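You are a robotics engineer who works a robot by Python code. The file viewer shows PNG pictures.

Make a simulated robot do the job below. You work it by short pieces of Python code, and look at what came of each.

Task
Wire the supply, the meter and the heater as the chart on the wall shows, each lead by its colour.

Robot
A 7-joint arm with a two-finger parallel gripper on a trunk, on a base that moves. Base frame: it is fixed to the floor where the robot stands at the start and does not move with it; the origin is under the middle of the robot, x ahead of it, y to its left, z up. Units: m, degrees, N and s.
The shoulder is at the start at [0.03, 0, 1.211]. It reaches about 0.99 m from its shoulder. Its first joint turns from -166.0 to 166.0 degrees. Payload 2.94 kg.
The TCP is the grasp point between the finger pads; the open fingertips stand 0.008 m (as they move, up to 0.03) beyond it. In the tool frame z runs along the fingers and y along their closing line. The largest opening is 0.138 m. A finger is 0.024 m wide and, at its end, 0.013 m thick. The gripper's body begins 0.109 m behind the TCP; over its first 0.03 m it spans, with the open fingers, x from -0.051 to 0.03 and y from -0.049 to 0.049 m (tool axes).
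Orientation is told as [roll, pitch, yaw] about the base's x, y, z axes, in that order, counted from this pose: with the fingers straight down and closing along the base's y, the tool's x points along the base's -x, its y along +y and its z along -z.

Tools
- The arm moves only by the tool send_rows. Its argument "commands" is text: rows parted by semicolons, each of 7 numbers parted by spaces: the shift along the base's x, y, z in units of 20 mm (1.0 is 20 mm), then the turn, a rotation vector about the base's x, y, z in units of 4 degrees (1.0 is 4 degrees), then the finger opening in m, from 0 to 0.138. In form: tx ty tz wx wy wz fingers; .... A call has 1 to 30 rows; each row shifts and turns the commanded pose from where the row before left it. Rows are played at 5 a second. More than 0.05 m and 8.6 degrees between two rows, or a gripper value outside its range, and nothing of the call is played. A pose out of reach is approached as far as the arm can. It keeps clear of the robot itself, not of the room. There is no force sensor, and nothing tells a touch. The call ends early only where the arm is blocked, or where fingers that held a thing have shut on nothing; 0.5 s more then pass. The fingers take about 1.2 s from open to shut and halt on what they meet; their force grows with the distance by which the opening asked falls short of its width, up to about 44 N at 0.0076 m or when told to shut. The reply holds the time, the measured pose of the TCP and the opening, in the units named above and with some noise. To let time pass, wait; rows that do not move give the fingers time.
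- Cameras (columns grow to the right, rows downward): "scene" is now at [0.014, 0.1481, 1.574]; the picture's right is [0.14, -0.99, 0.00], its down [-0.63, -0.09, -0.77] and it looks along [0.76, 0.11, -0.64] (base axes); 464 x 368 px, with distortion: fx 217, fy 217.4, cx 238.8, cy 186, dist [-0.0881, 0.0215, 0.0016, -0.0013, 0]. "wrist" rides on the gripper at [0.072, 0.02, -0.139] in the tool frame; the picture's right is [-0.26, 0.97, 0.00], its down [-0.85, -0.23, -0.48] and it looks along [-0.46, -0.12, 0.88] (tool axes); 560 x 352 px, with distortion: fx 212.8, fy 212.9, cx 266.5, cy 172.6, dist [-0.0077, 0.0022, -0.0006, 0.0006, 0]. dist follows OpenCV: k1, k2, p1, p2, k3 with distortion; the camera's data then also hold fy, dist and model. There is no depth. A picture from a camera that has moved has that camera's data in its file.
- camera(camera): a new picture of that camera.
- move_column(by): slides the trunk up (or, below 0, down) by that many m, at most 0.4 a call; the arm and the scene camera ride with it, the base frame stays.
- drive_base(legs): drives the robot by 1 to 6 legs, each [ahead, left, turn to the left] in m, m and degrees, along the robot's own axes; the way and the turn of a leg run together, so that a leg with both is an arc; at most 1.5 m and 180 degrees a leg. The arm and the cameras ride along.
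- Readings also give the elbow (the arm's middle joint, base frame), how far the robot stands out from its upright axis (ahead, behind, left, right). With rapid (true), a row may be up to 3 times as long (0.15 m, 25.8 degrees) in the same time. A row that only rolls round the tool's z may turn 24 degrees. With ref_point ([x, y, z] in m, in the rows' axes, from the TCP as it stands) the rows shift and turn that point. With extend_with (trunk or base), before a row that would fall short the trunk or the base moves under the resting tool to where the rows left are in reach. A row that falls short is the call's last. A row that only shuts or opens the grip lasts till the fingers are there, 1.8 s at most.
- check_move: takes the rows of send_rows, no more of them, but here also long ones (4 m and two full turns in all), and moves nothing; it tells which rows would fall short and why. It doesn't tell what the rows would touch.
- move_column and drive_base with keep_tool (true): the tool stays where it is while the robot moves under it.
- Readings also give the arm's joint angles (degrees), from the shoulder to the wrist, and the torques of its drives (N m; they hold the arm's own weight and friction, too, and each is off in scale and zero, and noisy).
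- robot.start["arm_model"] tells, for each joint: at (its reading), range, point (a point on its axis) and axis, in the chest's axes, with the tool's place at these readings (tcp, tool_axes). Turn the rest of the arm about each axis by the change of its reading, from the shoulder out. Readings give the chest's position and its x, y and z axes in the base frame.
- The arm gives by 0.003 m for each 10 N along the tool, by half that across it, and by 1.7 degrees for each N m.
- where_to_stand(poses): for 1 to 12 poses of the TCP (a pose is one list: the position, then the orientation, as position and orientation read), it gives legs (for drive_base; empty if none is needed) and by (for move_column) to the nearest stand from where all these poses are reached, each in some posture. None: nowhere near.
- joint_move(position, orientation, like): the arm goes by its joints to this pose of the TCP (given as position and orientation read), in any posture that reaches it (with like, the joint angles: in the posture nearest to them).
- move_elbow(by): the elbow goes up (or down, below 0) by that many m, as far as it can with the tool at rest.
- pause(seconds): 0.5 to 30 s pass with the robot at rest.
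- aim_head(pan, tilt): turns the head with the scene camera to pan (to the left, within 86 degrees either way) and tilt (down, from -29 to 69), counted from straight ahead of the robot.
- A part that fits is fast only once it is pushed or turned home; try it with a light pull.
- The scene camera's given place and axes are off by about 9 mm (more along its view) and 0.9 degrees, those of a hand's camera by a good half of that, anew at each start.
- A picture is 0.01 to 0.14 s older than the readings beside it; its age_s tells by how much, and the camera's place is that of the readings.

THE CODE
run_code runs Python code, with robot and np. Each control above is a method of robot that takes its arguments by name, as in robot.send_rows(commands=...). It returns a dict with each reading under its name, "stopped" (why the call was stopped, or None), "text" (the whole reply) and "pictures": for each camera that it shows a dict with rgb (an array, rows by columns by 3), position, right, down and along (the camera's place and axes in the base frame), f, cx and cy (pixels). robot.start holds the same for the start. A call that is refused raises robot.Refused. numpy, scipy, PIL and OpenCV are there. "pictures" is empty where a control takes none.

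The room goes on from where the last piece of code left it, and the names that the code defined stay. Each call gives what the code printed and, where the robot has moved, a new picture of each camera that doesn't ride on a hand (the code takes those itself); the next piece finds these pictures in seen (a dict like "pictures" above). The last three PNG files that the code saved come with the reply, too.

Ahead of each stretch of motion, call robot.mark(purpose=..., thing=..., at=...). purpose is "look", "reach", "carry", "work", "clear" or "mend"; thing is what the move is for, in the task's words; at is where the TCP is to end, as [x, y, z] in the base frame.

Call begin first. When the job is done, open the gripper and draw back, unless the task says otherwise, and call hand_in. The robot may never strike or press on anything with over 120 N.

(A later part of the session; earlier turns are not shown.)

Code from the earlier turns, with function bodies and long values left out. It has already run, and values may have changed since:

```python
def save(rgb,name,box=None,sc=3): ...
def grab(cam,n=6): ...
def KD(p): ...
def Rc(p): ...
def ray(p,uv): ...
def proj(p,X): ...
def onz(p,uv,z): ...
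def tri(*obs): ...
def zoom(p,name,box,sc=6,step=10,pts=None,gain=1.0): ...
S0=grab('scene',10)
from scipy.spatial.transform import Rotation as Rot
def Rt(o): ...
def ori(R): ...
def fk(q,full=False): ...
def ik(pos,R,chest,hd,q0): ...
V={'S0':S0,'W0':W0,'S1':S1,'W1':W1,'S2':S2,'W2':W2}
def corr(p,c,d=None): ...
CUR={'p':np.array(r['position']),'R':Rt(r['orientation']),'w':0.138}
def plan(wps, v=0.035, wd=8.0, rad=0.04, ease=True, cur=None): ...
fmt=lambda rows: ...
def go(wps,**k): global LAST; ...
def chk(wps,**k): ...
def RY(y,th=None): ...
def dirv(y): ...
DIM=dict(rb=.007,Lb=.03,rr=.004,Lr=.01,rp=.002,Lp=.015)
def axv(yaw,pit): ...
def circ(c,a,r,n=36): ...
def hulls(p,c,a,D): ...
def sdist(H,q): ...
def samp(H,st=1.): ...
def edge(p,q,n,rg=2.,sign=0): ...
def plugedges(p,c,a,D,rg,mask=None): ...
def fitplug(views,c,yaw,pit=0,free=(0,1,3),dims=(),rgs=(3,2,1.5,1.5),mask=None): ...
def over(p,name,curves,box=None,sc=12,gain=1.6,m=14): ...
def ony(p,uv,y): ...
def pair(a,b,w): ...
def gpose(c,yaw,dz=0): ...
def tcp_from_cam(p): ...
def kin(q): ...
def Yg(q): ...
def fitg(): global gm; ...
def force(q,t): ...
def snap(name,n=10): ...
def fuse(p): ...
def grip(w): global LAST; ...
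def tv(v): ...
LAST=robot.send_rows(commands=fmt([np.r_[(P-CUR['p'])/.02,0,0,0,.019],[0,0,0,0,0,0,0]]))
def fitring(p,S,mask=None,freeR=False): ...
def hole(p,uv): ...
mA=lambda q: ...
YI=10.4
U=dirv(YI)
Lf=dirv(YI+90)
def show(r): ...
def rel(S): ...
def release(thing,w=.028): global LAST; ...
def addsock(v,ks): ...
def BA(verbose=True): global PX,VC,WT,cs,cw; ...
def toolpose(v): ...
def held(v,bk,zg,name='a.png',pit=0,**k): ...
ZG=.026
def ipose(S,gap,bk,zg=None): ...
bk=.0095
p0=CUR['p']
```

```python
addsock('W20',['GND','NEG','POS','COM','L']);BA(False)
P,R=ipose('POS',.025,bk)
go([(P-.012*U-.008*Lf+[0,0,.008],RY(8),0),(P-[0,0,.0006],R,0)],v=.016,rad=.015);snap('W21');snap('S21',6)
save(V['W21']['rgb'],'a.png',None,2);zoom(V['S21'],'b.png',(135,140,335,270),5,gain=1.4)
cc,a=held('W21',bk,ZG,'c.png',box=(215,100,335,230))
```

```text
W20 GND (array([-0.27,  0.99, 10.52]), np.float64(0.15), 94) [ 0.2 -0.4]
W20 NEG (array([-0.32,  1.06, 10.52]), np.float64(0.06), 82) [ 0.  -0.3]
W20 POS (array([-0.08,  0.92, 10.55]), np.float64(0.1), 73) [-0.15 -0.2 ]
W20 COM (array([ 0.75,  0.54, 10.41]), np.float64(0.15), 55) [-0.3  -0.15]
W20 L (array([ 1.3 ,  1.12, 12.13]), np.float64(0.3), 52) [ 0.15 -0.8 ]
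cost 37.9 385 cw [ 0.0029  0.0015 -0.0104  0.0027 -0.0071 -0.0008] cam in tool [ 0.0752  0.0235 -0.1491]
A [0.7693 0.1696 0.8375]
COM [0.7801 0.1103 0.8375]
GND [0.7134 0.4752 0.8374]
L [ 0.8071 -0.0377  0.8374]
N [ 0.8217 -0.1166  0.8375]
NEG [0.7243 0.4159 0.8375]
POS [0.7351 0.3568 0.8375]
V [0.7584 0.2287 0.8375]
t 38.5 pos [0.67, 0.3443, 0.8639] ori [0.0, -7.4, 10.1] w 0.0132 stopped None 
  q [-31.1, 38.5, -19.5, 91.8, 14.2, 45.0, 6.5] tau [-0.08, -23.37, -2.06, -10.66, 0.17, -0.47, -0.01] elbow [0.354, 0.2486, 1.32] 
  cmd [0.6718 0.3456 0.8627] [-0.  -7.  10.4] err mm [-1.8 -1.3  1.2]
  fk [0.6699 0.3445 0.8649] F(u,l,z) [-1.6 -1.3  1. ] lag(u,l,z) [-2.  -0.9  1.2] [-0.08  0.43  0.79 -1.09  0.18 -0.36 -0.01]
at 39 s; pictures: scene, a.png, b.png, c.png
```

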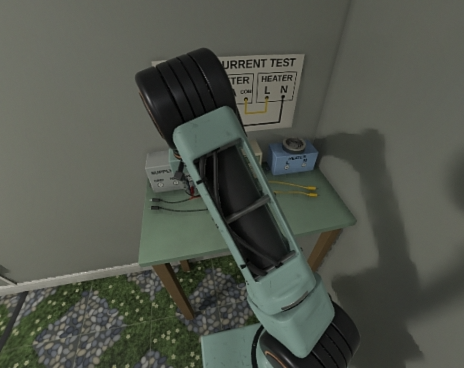

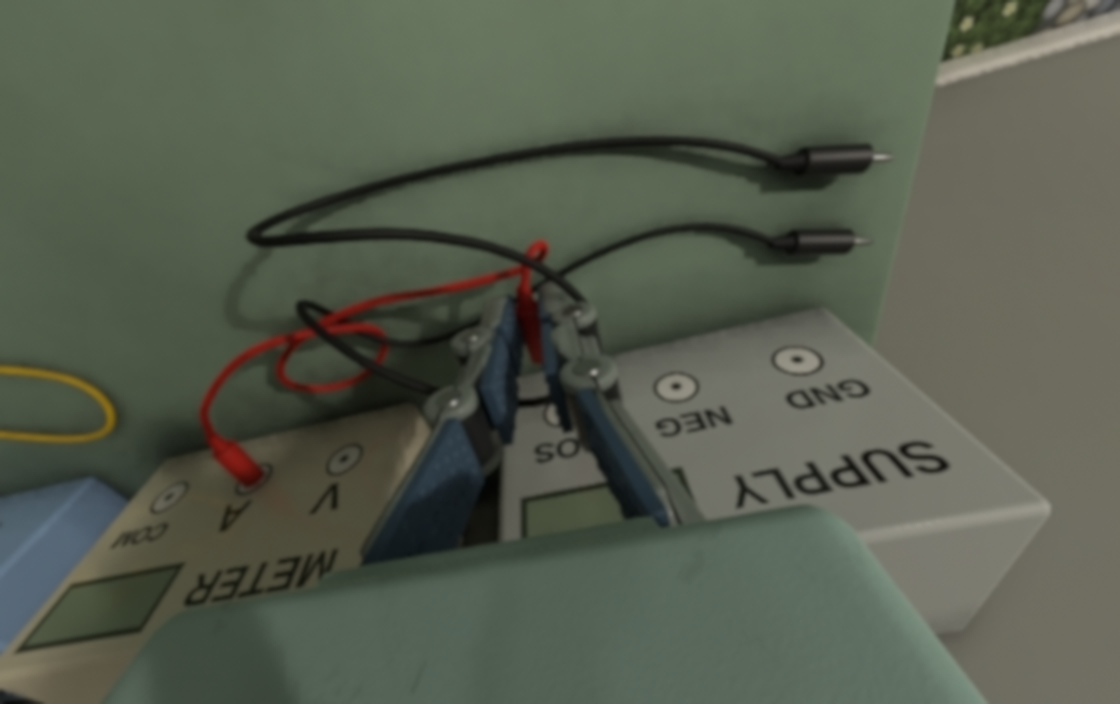

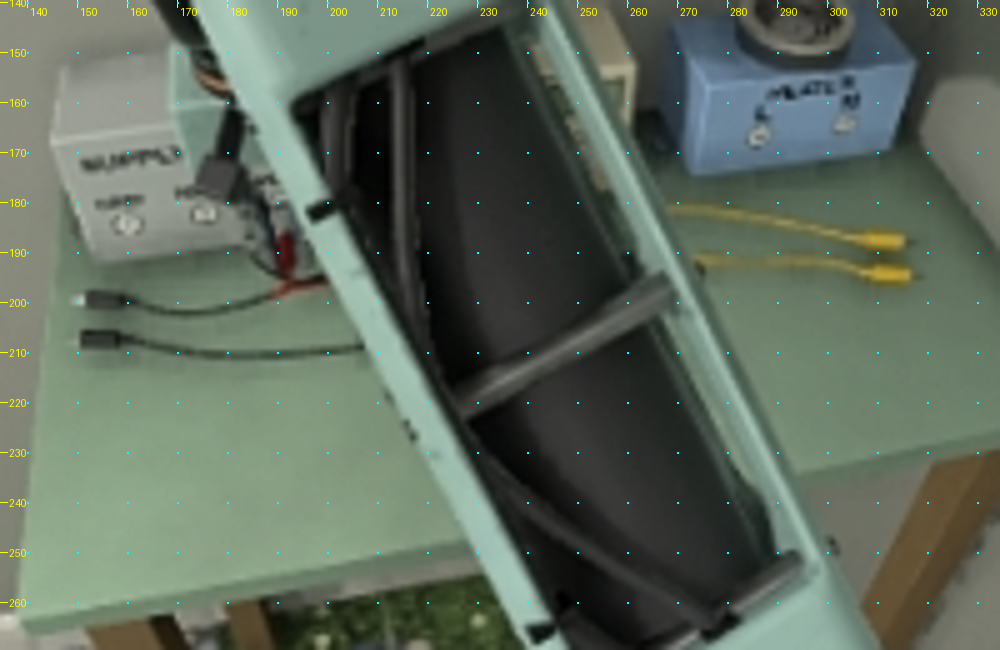

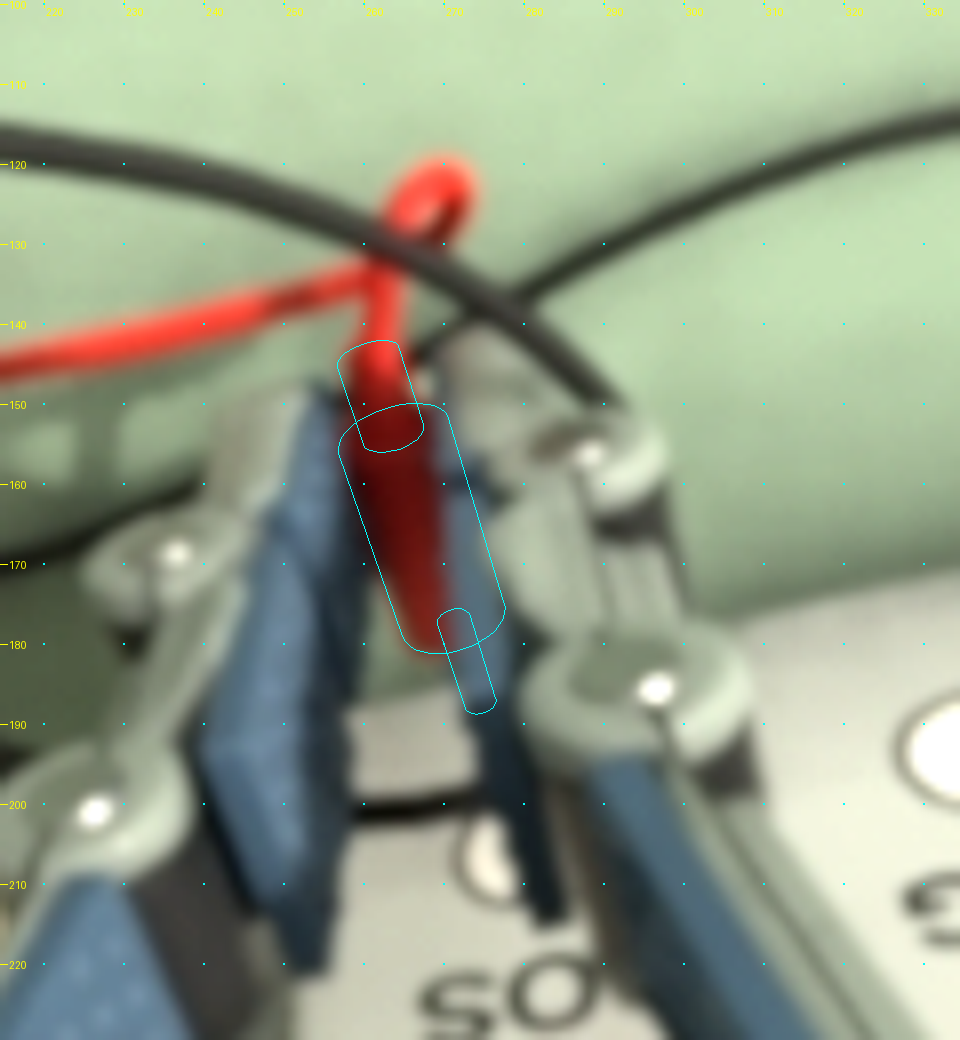

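```python
addsock('W21',['GND','NEG','V','COM']);BA(False)
snap('S21',16)
T,Rtool=toolpose('W21');cc,a=held('W21',bk,ZG,None);tip=cc+a*.0266;e=PX['POS']-tip;print('along,left,up',e@U,e@Lf,e[2])
o,d=ray(VC['W21'],(266,200.3));pts=[o+d*t for t in np.arange(.19,.25,.01)]
for q in pts:print(np.round([(q-tip)@U*1e3,(q-tip)@Lf*1e3,(q-tip)[2]*1e3],1))
zoom(V['S21'],'a.png',(172,168,210,205),24,step=5,gain=1.8,pts=proj(VC['S21'],pts+[tip,cc]))
over(VC['W21'],'b.png',hulls(VC['W21'],PX['A']-.0133*U,U,DIM)[:3],box=(90,135,230,260),gain=2)
g=V['W21']['rgb'].astype(float).mean(2)
for x,y0,y1 in[(265,192,209),(268,191,203),(230,110,130),(245,114,133),(320,108,128),(215,186,204),(200,180,197)]:print(x,g[y0:y1,x].round())
print(fitplug([VC['W21']],PX['A']-.0133*U,YI),PX['A']-.0133*U)
```

```text
W21 GND (array([-0.8 ,  0.18, 10.5 ]), np.float64(0.1), 88) [ 0.2  -0.35]
W21 NEG (array([-0.45,  0.21, 10.53]), np.float64(0.05), 81) [ 0.1 -0.3]
W21 V (array([-0.2 ,  0.1 , 10.43]), np.float64(0.11), 71) [-0.2  -0.25]
W21 COM (array([-0.03,  0.01, 10.47]), np.float64(0.15), 72) [-0.4 -0.1]
cost 38.4 399 cw [ 0.0029  0.0015 -0.0103  0.0027 -0.0071 -0.0009] cam in tool [ 0.0751  0.0234 -0.1491]
A [0.7693 0.1695 0.8375]
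COM [0.7801 0.1103 0.8375]
GND [0.7134 0.475  0.8374]
L [ 0.8071 -0.0377  0.8374]
N [ 0.8217 -0.1166  0.8375]
NEG [0.7243 0.4158 0.8374]
POS [0.7351 0.3567 0.8375]
V [0.7584 0.2286 0.8375]
along,left,up 0.027186136942808102 0.00047563604529500785 -0.0015604897693267672
[-7.6 -7.3 24.5]
[-1.  -9.  17.1]
[  5.6 -10.6   9.8]
[ 12.2 -12.3   2.4]
[ 18.8 -13.9  -4.9]
[ 25.4 -15.5 -12.2]
265 [75. 77. 77. 78. 80. 78. 68. 44. 17.  5. 19. 48. 73. 82. 83. 83. 84.]
268 [78. 79. 80. 79. 80. 81. 76. 59. 34. 13. 12. 31.]
230 [91. 91. 91. 91. 91. 91. 84. 66. 44. 34. 30. 27. 39. 62. 80. 85. 85. 84.
 84. 84.]
245 [90. 90. 90. 89. 89. 84. 72. 51. 36. 31. 26. 31. 52. 71. 78. 78. 77. 76.
 76.]
320 [90. 88. 87. 86. 83. 80. 78. 73. 58. 40. 28. 34. 54. 73. 82. 84. 86. 88.
 89. 91.]
215 [36. 36. 35. 35. 36. 34. 28. 20. 15. 14. 20. 35. 51. 61. 65. 67. 67. 67.]
200 [36. 36. 35. 33. 33. 33. 30. 26. 27. 27. 25. 21. 20. 23. 24. 25. 24.]
(array([0.7556, 0.1672, 0.8375]), np.float64(8.752056137352882), np.float64(0.0), array([], dtype=float64), np.float64(0.38), 62) [0.7562 0.1671 0.8375]
at 39 s; pictures: a.png, b.png
```

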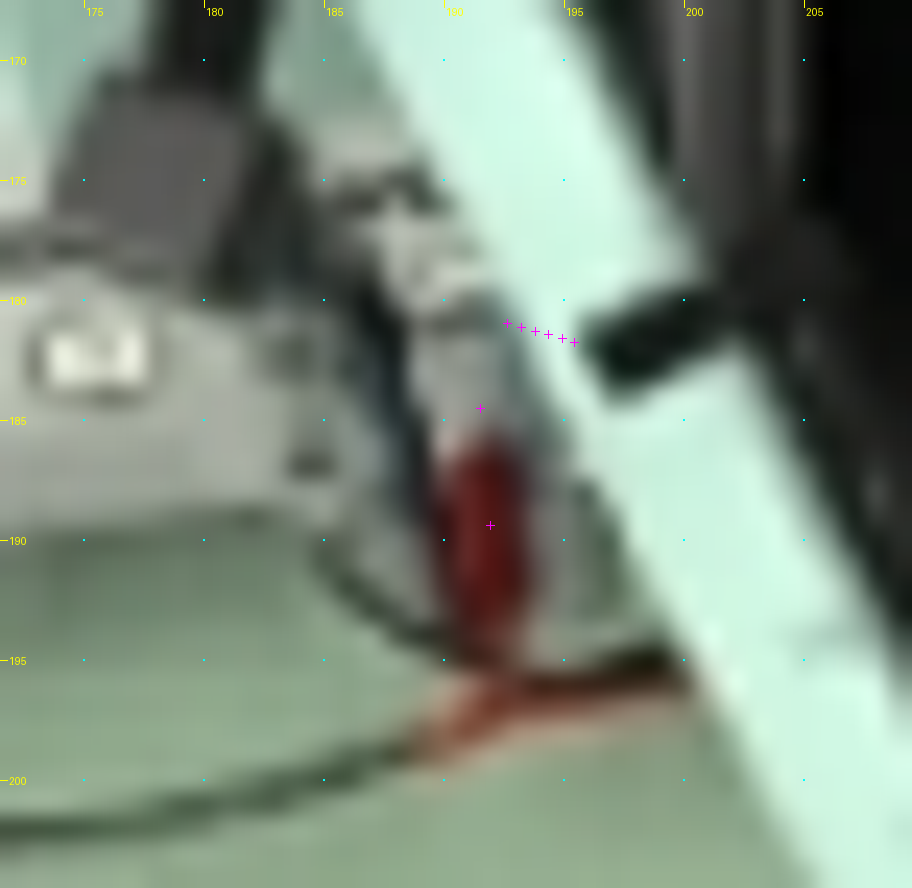

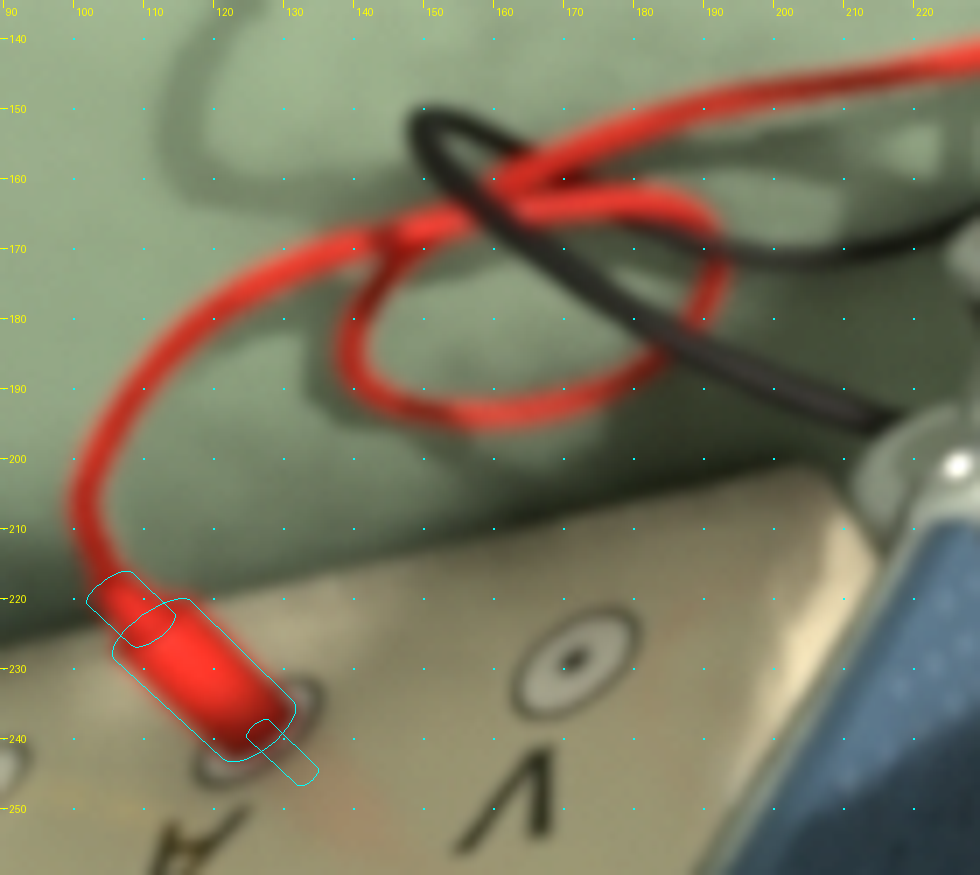

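```python
robot.mark(purpose='work',thing='red plug into supply POS',at=list(ipose('POS',-.0133,bk)[0]))
P,R=ipose('POS',.002,bk)
go([(P-[0,0,.0006],R,0)],v=.009);snap('W22')
addsock('W22',['GND','NEG','V']);BA(False)
cc,a=held('W22',bk,ZG,'c.png',box=(215,100,335,230));tip=cc+a*.0266;e=PX['POS']-tip;print('along,left,up',e@U,e@Lf,e[2])
save(V['W22']['rgb'],'a.png',None,2)
```

```text
t 39.8 pos [0.6935, 0.35, 0.8639] ori [0.0, -6.9, 10.6] w 0.0132 stopped None 
  q [-29.2, 42.0, -18.9, 85.3, 14.4, 48.3, 6.0] tau [-0.69, -25.6, -2.51, -10.3, 0.05, -0.44, 0.02] elbow [0.3688, 0.2499, 1.3061] 
  cmd [0.6944 0.3497 0.8627] [-0.  -7.  10.4] err mm [-0.9  0.3  1.2]
  fk [0.6941 0.3498 0.8641] F(u,l,z) [-1.  -0.9 -0.2] lag(u,l,z) [-0.8  0.5  1.2] [-0.69 -0.49  0.42 -0.45  0.06 -0.34  0.02]
W22 GND (array([ 0.07,  0.04, 10.54]), np.float64(0.05), 92) [ 0.2 -0.3]
W22 NEG (array([ 0.16,  0.04, 10.55]), np.float64(0.14), 84) [ 0.1  -0.35]
W22 V (array([ 0.53,  0.43, 10.36]), np.float64(0.1), 73) [ 0.05 -0.25]
cost 38.9 411 cw [ 0.0029  0.0014 -0.0104  0.0026 -0.0069 -0.001 ] cam in tool [ 0.0752  0.0234 -0.1491]
A [0.7693 0.1696 0.8375]
COM [0.7801 0.1104 0.8375]
GND [0.7133 0.4751 0.8374]
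L [ 0.8072 -0.0377  0.8374]
N [ 0.8218 -0.1166  0.8375]
NEG [0.7241 0.4159 0.8374]
POS [0.735  0.3568 0.8374]
V [0.7584 0.2287 0.8375]
along,left,up 0.0029806270102063445 -0.0006449092095742234 -0.0008097088499130489
at 40 s; pictures: scene, c.png, a.png
```

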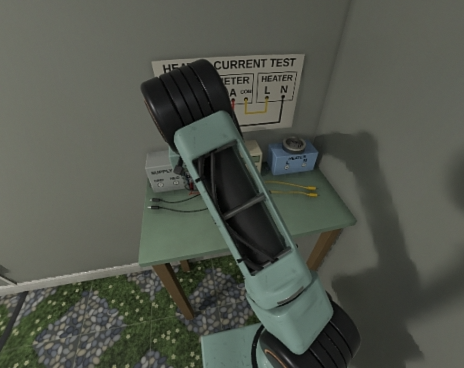

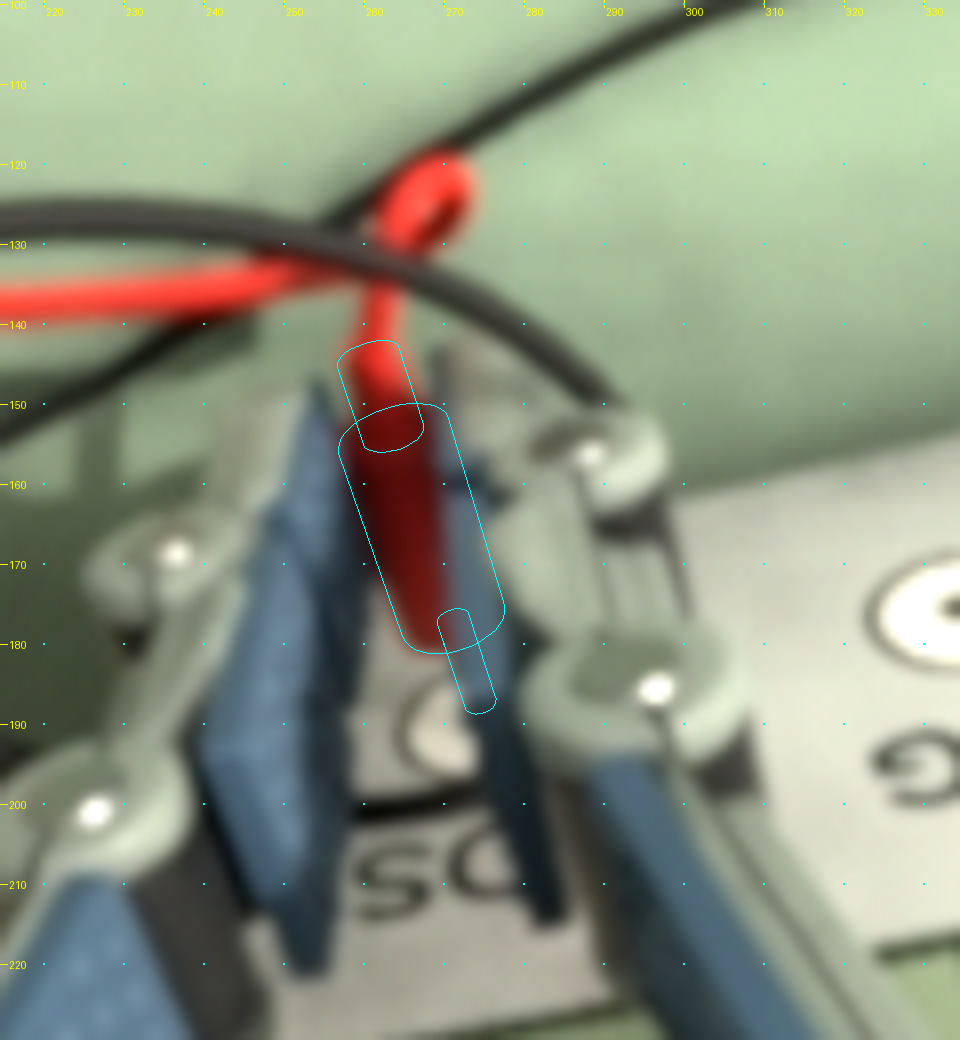

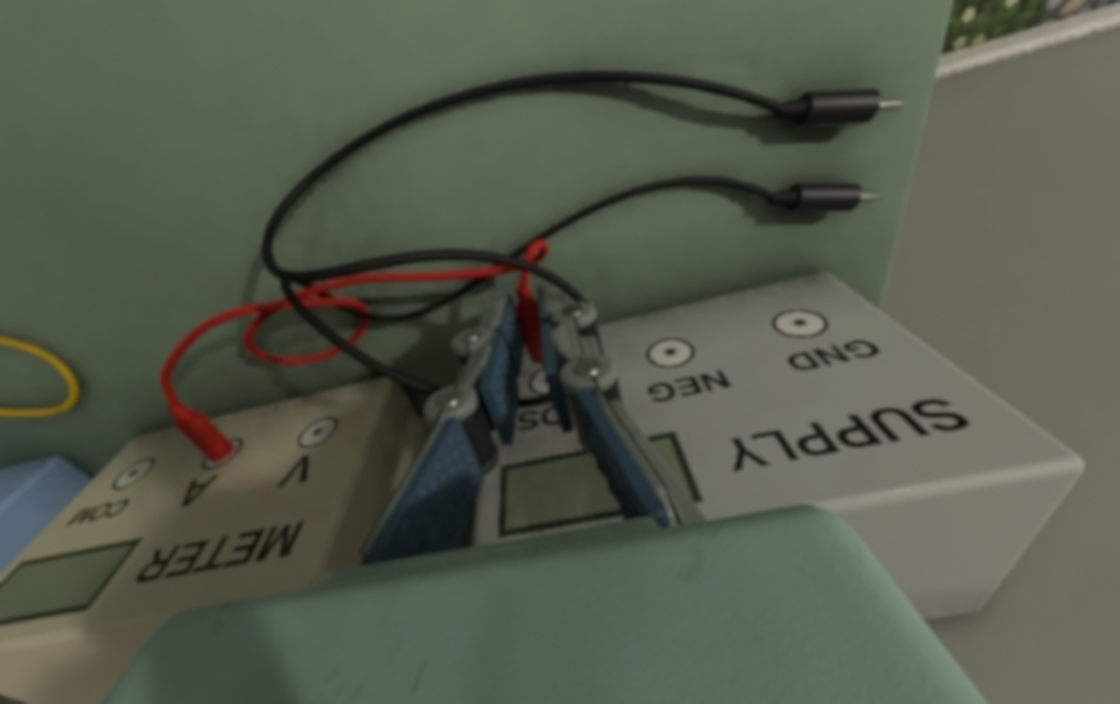

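```python
def depth(S,bk): return (np.array(LAST['position'])-ipose(S,0,bk)[0])@U
def todepth(S,bk,d,off=(0,0,0),**k):
    P=CUR['p']+np.array(off);P=P+U*((ipose(S,-d,bk)[0]-P)@U);go([(P,RY(YI),0)],**k);print('   depth mm %.1f'%(depth(S,bk)*1e3));rel(S)
todepth('POS',bk,.0065,off=-.0004*Lf+[0,0,-.0003],v=.005,ease=False)
if depth('POS',bk)>.0022:
    todepth('POS',bk,.019,v=.007,ease=False)
snap('W23');print(fitring(VC['W23'],PX['NEG']))
held('W23',bk,ZG,'c.png',box=(215,100,335,230));save(V['W23']['rgb'],'a.png',None,2)
```

```text
t 40.5 pos [0.7012, 0.3516, 0.8636] ori [0.1, -6.6, 10.4] w 0.0125 stopped None 
  q [-28.6, 43.2, -18.7, 83.0, 14.4, 49.8, 6.0] tau [-0.05, -26.86, -3.03, -13.23, 0.1, -2.17, -0.03] elbow [0.3748, 0.2523, 1.2983] 
  cmd [0.7028 0.3508 0.8624] [-0.  -7.  10.4] err mm [-1.6  0.8  1.2]
  fk [0.7005 0.3512 0.8641] F(u,l,z) [-7.5 -1.8  0.3] lag(u,l,z) [-1.4  1.1  1.2] [-0.05 -1.32 -0.08 -3.29  0.11 -2.08 -0.03]
   depth mm 5.1
   rel to POS [-34.2   1.   26.2]
t 41.3 pos [0.7089, 0.3531, 0.864] ori [0.0, -6.1, 10.5] w 0.0125 stopped None 
  q [-27.7, 44.8, -18.5, 79.9, 14.5, 51.7, 5.9] tau [1.7, -27.4, -4.4, -17.24, 0.02, -4.3, -0.01] elbow [0.3831, 0.2528, 1.2907] 
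  cmd [0.7151 0.353  0.8624] [-0.  -7.  10.4] err mm [-6.2  0.1  1.6]
  fk [0.7092 0.352  0.8651] F(u,l,z) [-16.1  -1.9   1.7] lag(u,l,z) [-6.1  1.2  1.6] [ 1.7  -1.29 -1.43 -7.18  0.03 -4.21 -0.01]
   depth mm 12.9
   rel to POS [-26.4   1.1  26.6]
(array([333.4591, 162.6365]), array([ 0.1 ,  0.02, 10.4 ]), np.float64(0.15), 83)
at 41 s; pictures: scene, c.png, a.png
```

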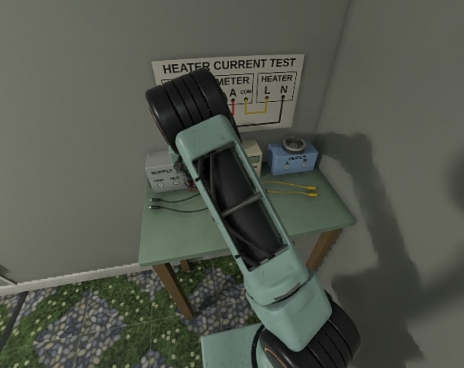

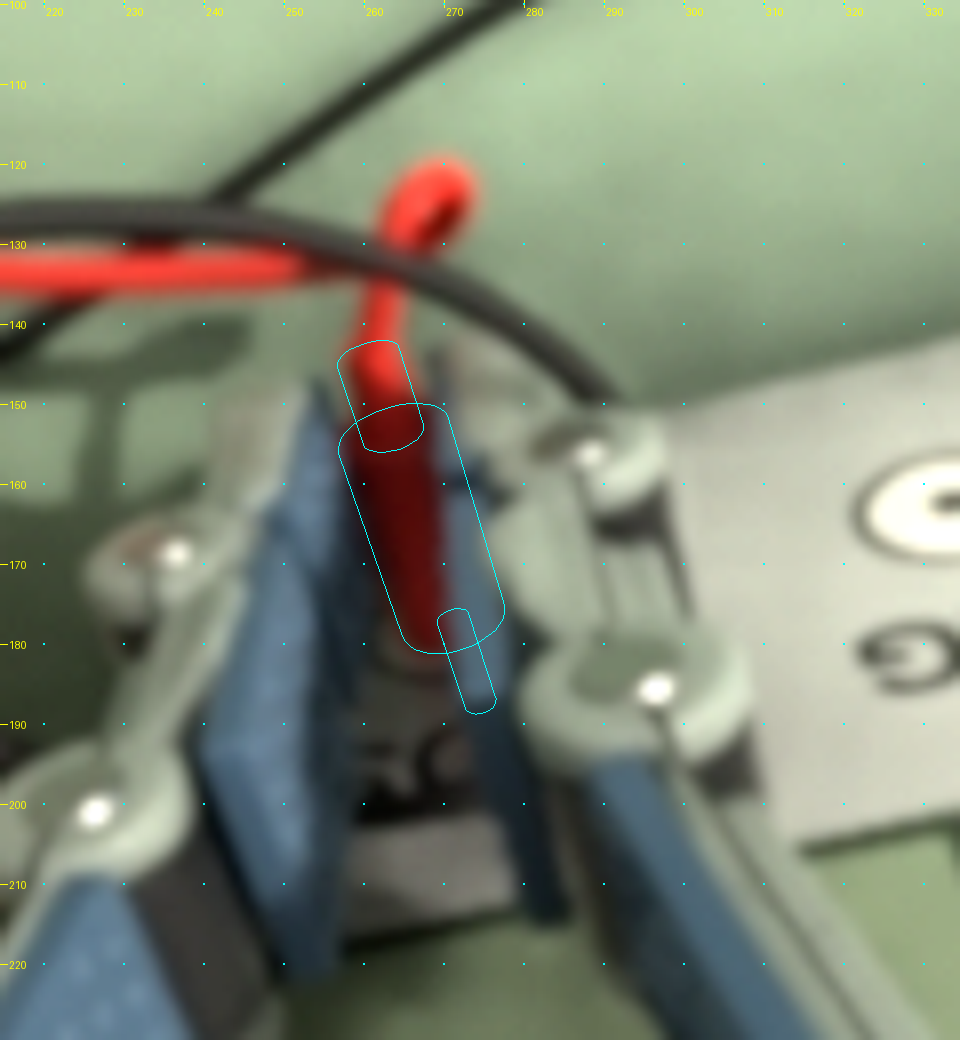

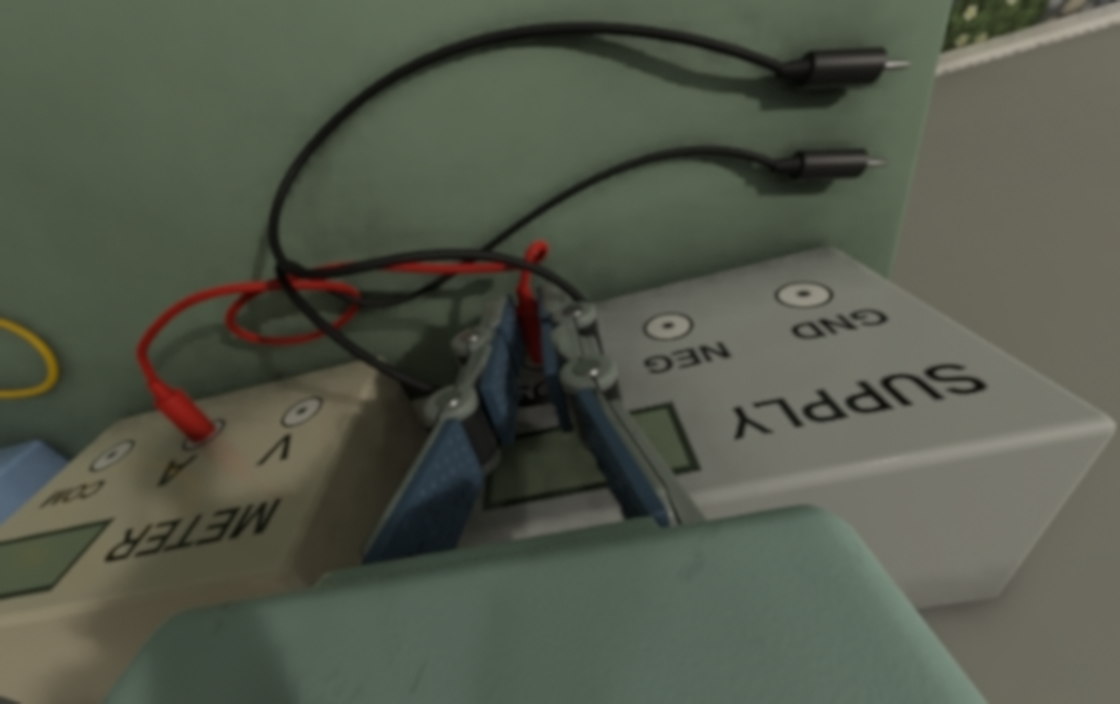

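```python
def pull(S,bk):
    d=depth(S,bk);todepth(S,bk,d-.003,ease=False)
pull('POS',bk);snap('W24',6);print(fitring(VC['W24'],PX['NEG']))
C_=tri((VC['W4'],(425,219.5)),(VC['W5'],(466,256)),(VC['W19'],(44,258.5)),(VC['W3'],(212,234)),(VC['W2'],(131.5,115.5)));print(C_)
for v,uv in[('W4',(425,219.5)),('W4',(529,138)),('W5',(559,187)),('W3',(330,244.5)),('W15',(60,212)),('W15',(130,248))]:
    X=onz(VC[v],uv,.798);print(v,X,X@Lf)
print('N v',PX['N']@Lf,'y2 v',PX['y2']@Lf,'y1 v',PX['y1']@Lf,'panel u',PX['N']@U,'wall u',PX['chartA']@U)
for uv in[(326,170),(350,85),(375,2)]:
    o,d=ray(VC['S0'],uv);X=o+d*(PX['chartA']@U-o@U)/(d@U);print(X,X@Lf)
zoom(S0,'a.png',(300,0,464,240),4,gain=1.6)
```

```text
t 41.8 pos [0.7086, 0.3528, 0.8635] ori [0.2, -7.1, 10.6] w 0.0125 stopped None 
  q [-27.9, 43.7, -18.4, 81.8, 14.5, 49.8, 5.6] tau [-0.4, -27.99, -3.55, -8.65, -0.26, 1.88, 0.12] elbow [0.3776, 0.2511, 1.2963] 
  cmd [0.7062 0.3514 0.8624] [-0.  -7.  10.4] err mm [2.4 1.4 1.1]
  fk [0.7095 0.3521 0.8641] F(u,l,z) [ 8.   2.  -6.5] lag(u,l,z) [2.7 0.9 1.1] [-0.4  -2.22 -0.63  1.37 -0.25  1.98  0.12]
   depth mm 12.6
   rel to POS [-26.7   0.8  26.1]
(array([333.4692, 162.6534]), array([-0.06, -0.23, 10.4 ]), np.float64(0.1), 84)
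(array([ 0.5492, -0.2537,  0.7975]), [0.0008, 0.0023, 0.0018, 0.0012, 0.0012])
W4 [ 0.5486 -0.2535  0.798 ] -0.34838711598769406
W4 [ 0.7166 -0.2213  0.798 ] -0.34698920702999864
W5 [ 0.6753 -0.2244  0.798 ] -0.3426649854803998
W3 [ 0.8192 -0.2042  0.798 ] -0.34871030758482263
W15 [ 0.7161 -0.2238  0.798 ] -0.34941802755041484
W15 [ 0.8387 -0.1958  0.798 ] -0.3439934760307945
N v -0.26301013112615845 y2 v -0.2549148164205431 y1 v -0.24343195942082424 panel u 0.7872659389068872 wall u 0.8876513866497067
[ 0.9352 -0.1782  0.9676] -0.34411851160439255
[ 0.9341 -0.1725  1.3755] -0.33825429155043213
[ 0.9351 -0.1779  1.6375] -0.3437857301848669
at 42 s; pictures: scene, a.png
```

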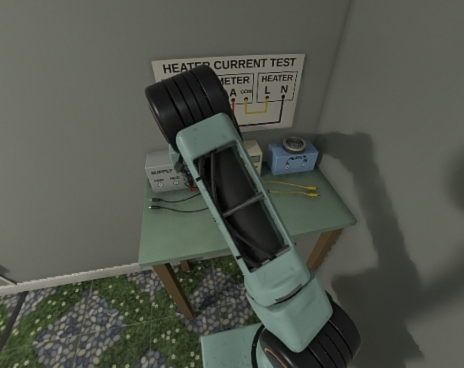

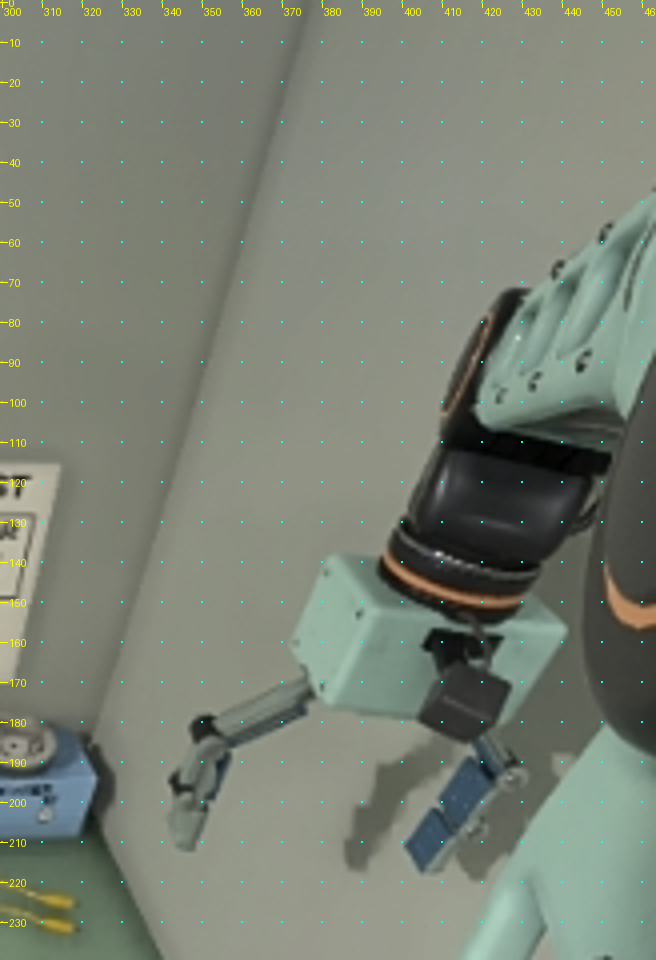

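```python
release('red plug in supply POS',.022)
go([(CUR['p']-.002*U+[0,0,.035],RY(YI),.022),(CUR['p']-.012*U-.015*Lf+[0,0,.075],RY(5),.022)],v=.025,rad=.015);snap('W25',6)
save(V['W25']['rgb'],'a.png',None,2)
for k in('y1','y2'):print(k,PX[k],fitplug([VC[v] for v in('W2','W3','W15','W16')],PX[k],-98))
```

```text
w 0.0216
t 43.9 pos [0.6946, 0.3326, 0.9394] ori [0.1, -6.9, 5.3] w 0.0216 stopped None 
  q [-30.8, 36.4, -23.4, 82.2, 13.9, 57.7, 10.2] tau [-0.48, -23.18, -2.72, -11.76, 0.01, -0.22, 0.04] elbow [0.3457, 0.2377, 1.3306] 
  cmd [0.6971 0.3345 0.9374] [-0. -7.  5.] err mm [-2.5 -1.9  2. ]
  fk [0.6964 0.3337 0.9407] F(u,l,z) [-0.8 -0.7  0.5] lag(u,l,z) [-2.8 -1.4  2. ] [-0.48  0.9   0.44 -1.16  0.02 -0.12  0.04]
y1 [ 0.6744 -0.1237  0.8042] (array([ 0.6746, -0.1234,  0.8042]), np.float64(-98.97399983649794), np.float64(0.0), array([], dtype=float64), np.float64(0.29), 161)
y2 [ 0.7123 -0.1284  0.8041] (array([ 0.7125, -0.1288,  0.8041]), np.float64(-99.12842348212966), np.float64(0.0), array([], dtype=float64), np.float64(0.21), 160)
at 44 s; pictures: scene, a.png
```

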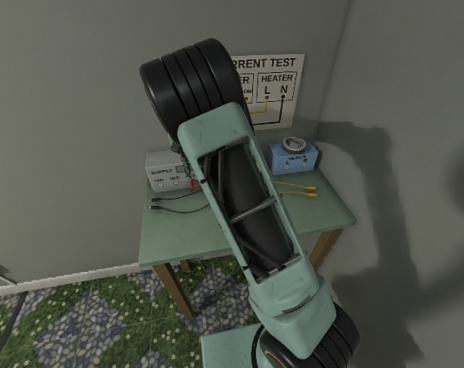

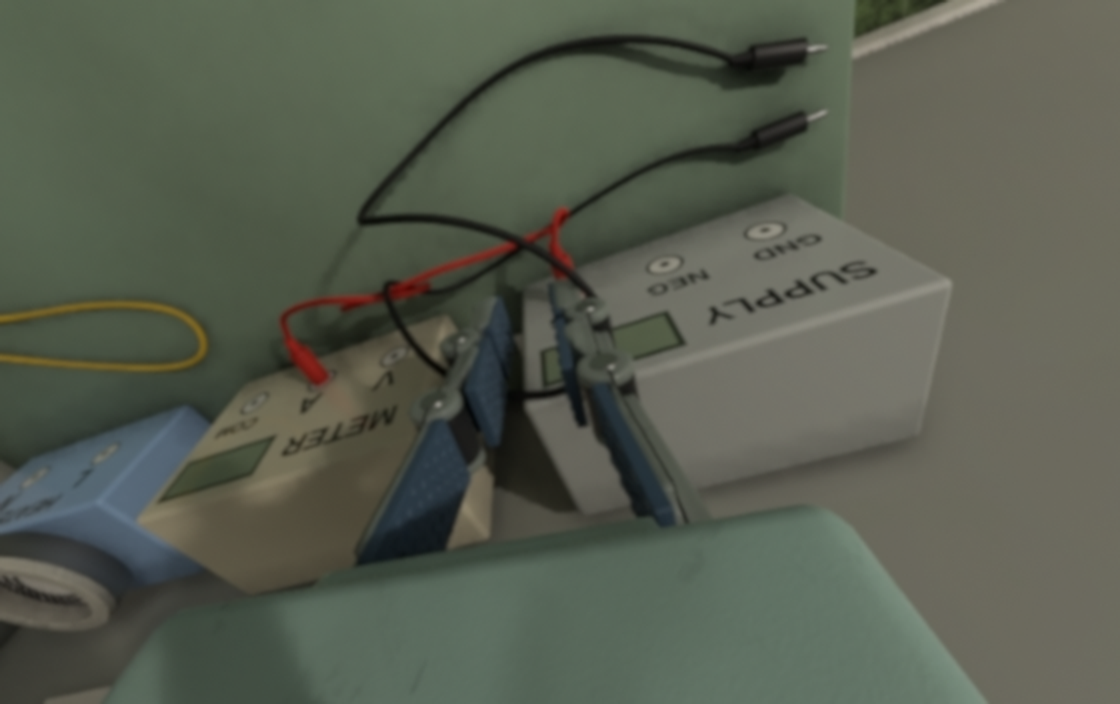

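```python
snap('S25',10)
zoom(V['W25'],'a.png',(165,85,335,225),7,gain=2.2);zoom(V['S25'],'b.png',(145,150,225,220),14,gain=1.7)
```

```text
at 44 s; pictures: a.png, b.png
```

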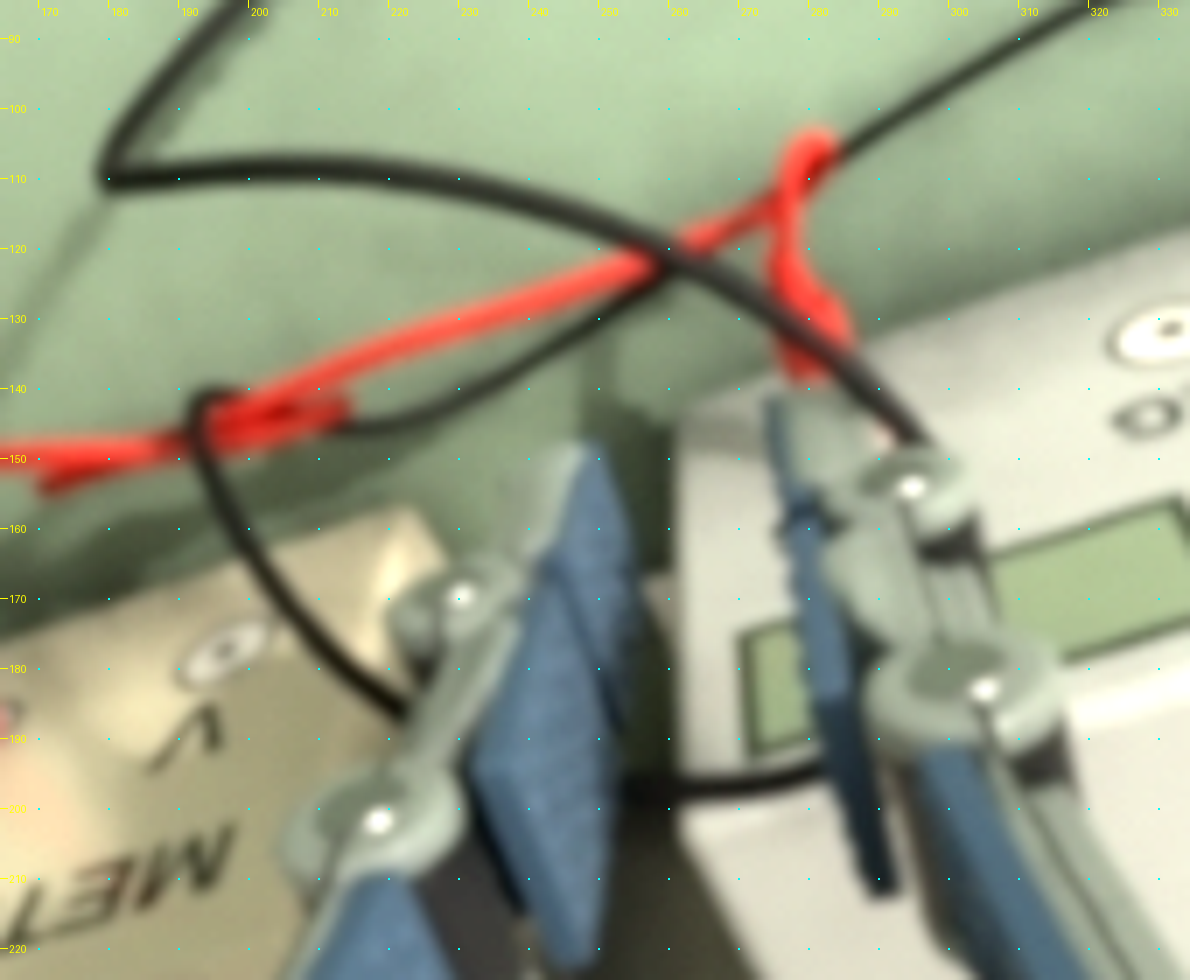

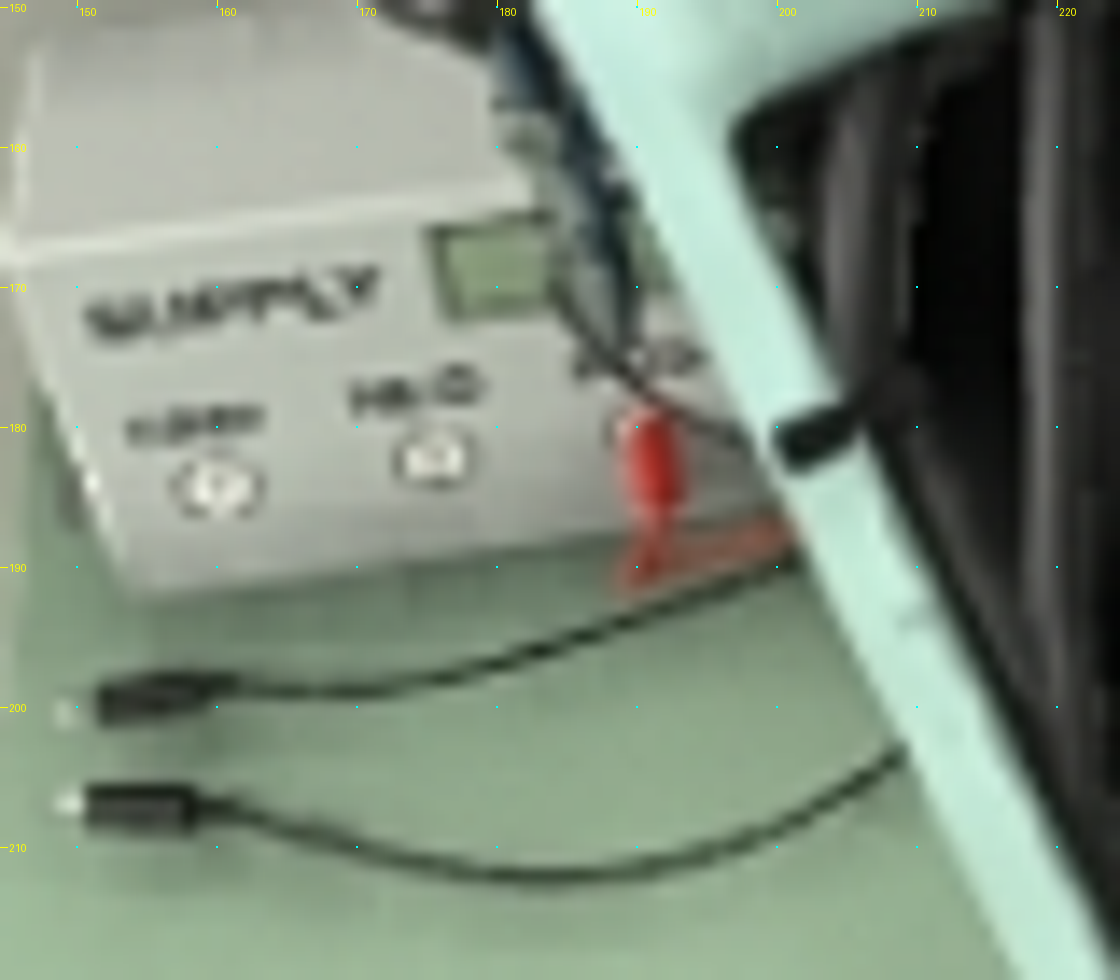

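```python
BK=.005
P,R=gpose(PX['y2'],-99)
robot.mark(purpose='reach',thing='yellow lead, first plug',at=list(P))
go([([.705,.25,.98],RY(-8),.023),([.71,.13,.985],RY(-35),.025)],v=.03);snap('W26',6);snap('S26',6)
save(V['W26']['rgb'],'a.png',None,2);zoom(V['S26'],'b.png',(135,140,335,270),5,gain=1.4)
```

```text
t 46.3 pos [0.7086, 0.1281, 0.9867] ori [0.2, -6.9, -35.1] w 0.0239 stopped None 
  q [-20.7, 30.6, -35.2, 86.9, 15.0, 62.0, 28.9] tau [-0.79, -20.31, -4.04, -11.76, 0.04, -0.16, 0.03] elbow [0.3477, 0.1814, 1.354] 
  cmd [0.71  0.13  0.985] [  0.  -7. -35.] err mm [-1.4 -1.9  1.7]
  fk [0.7093 0.1276 0.9872] F(u,l,z) [-0.8 -0.4  0.1] lag(u,l,z) [-1.7 -1.6  1.7] [-0.79  0.9  -0.05 -1.12  0.08 -0.07  0.03]
at 46 s; pictures: scene, a.png, b.png
```

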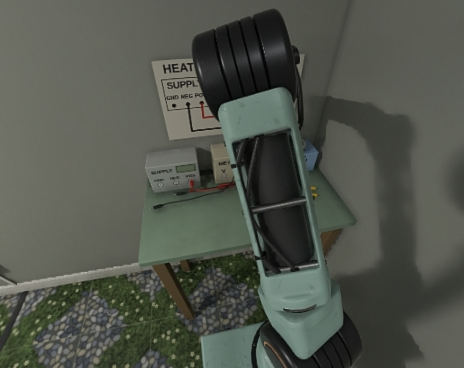

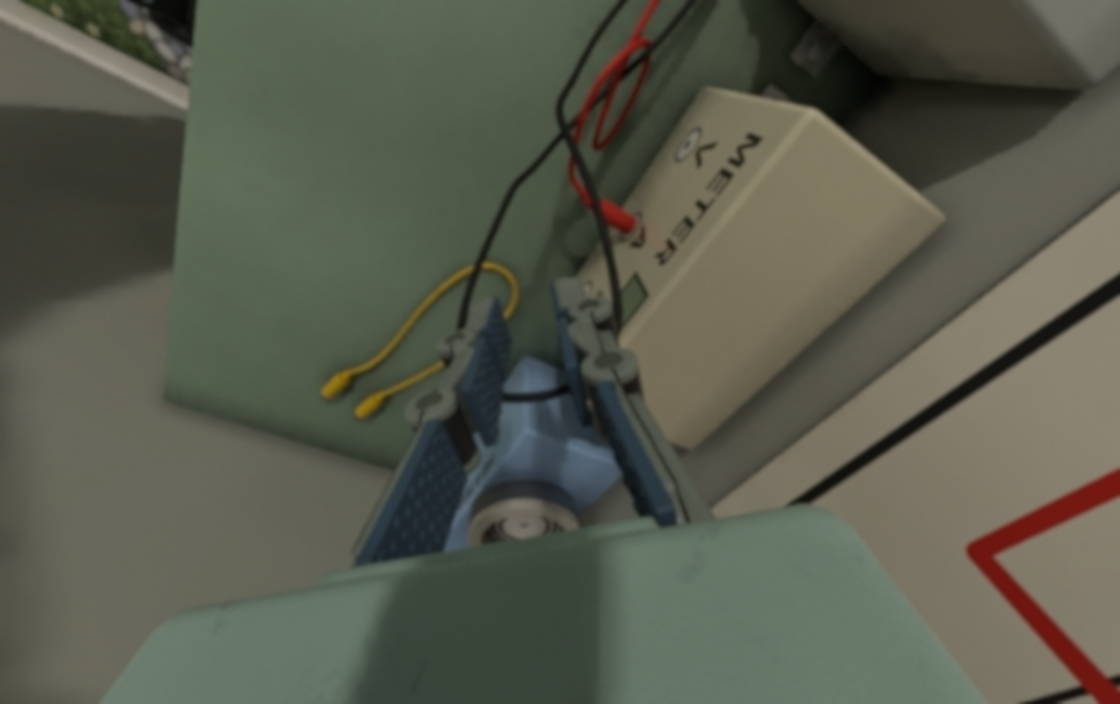

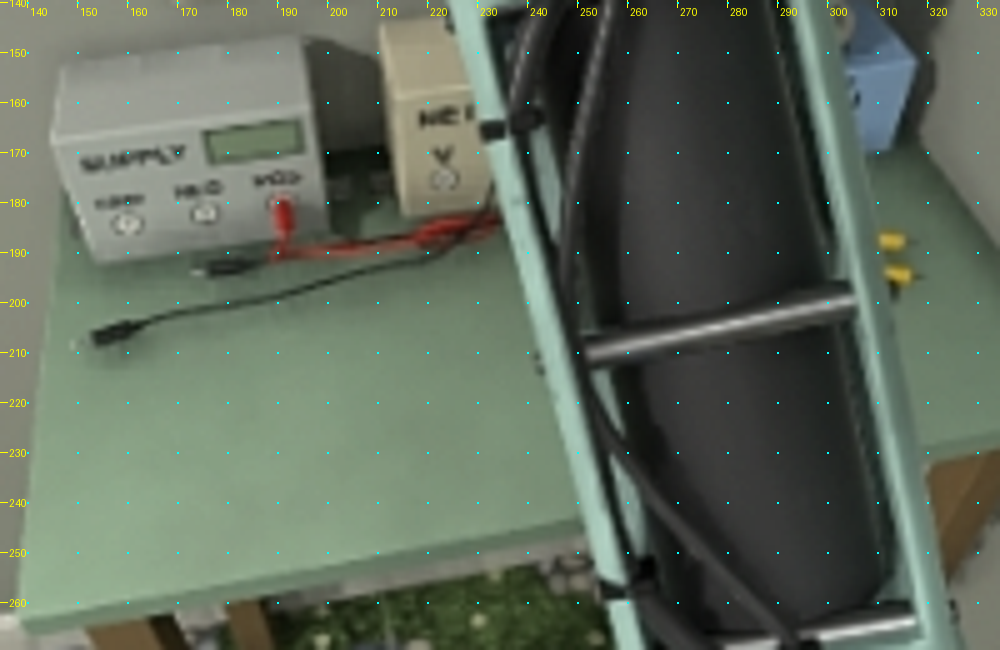

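```python
print(onz(VC['S26'],(180,192.7),.8044),onz(VC['S26'],(157,206),.8044))
Rm=Rot.from_euler('x',32,degrees=True).as_matrix()@RY(-40,0)
Pm=np.array([.70,.165,.985])
chk([(Pm,Rm,.002)])
robot.mark(purpose='mend',thing='black lead looped round the fingers',at=list(Pm))
go([(Pm,Rm,.002)],v=.02,wd=7);snap('W27',6);snap('S27',6)
save(V['W27']['rgb'],'a.png',None,2);zoom(V['S27'],'b.png',(135,110,335,270),5,gain=1.4)
```

```text
[0.6985 0.4008 0.8044] [0.6326 0.4772 0.8044]
6 every row is in reach
t 48.3 pos [0.6993, 0.165, 0.9873] ori [25.8, 19.9, -35.2] w 0.0 stopped None 
  q [1.3, 34.1, -23.7, 85.2, 45.9, 76.9, 11.0] tau [-0.33, -22.11, -1.51, -11.06, 0.75, 0.7, 0.06] elbow [0.3834, 0.1143, 1.346] 
  cmd [0.7   0.165 0.985] [ 25.58  19.91 -35.44] err mm [-0.7  0.   2.3]
  fk [0.6991 0.1653 0.9855] F(u,l,z) [ 0.2 -2.2  0.2] lag(u,l,z) [-0.7  0.1  2.3] [-0.33  1.19  1.26 -0.67  0.37  0.48  0.06]
at 49 s; pictures: scene, a.png, b.png
```

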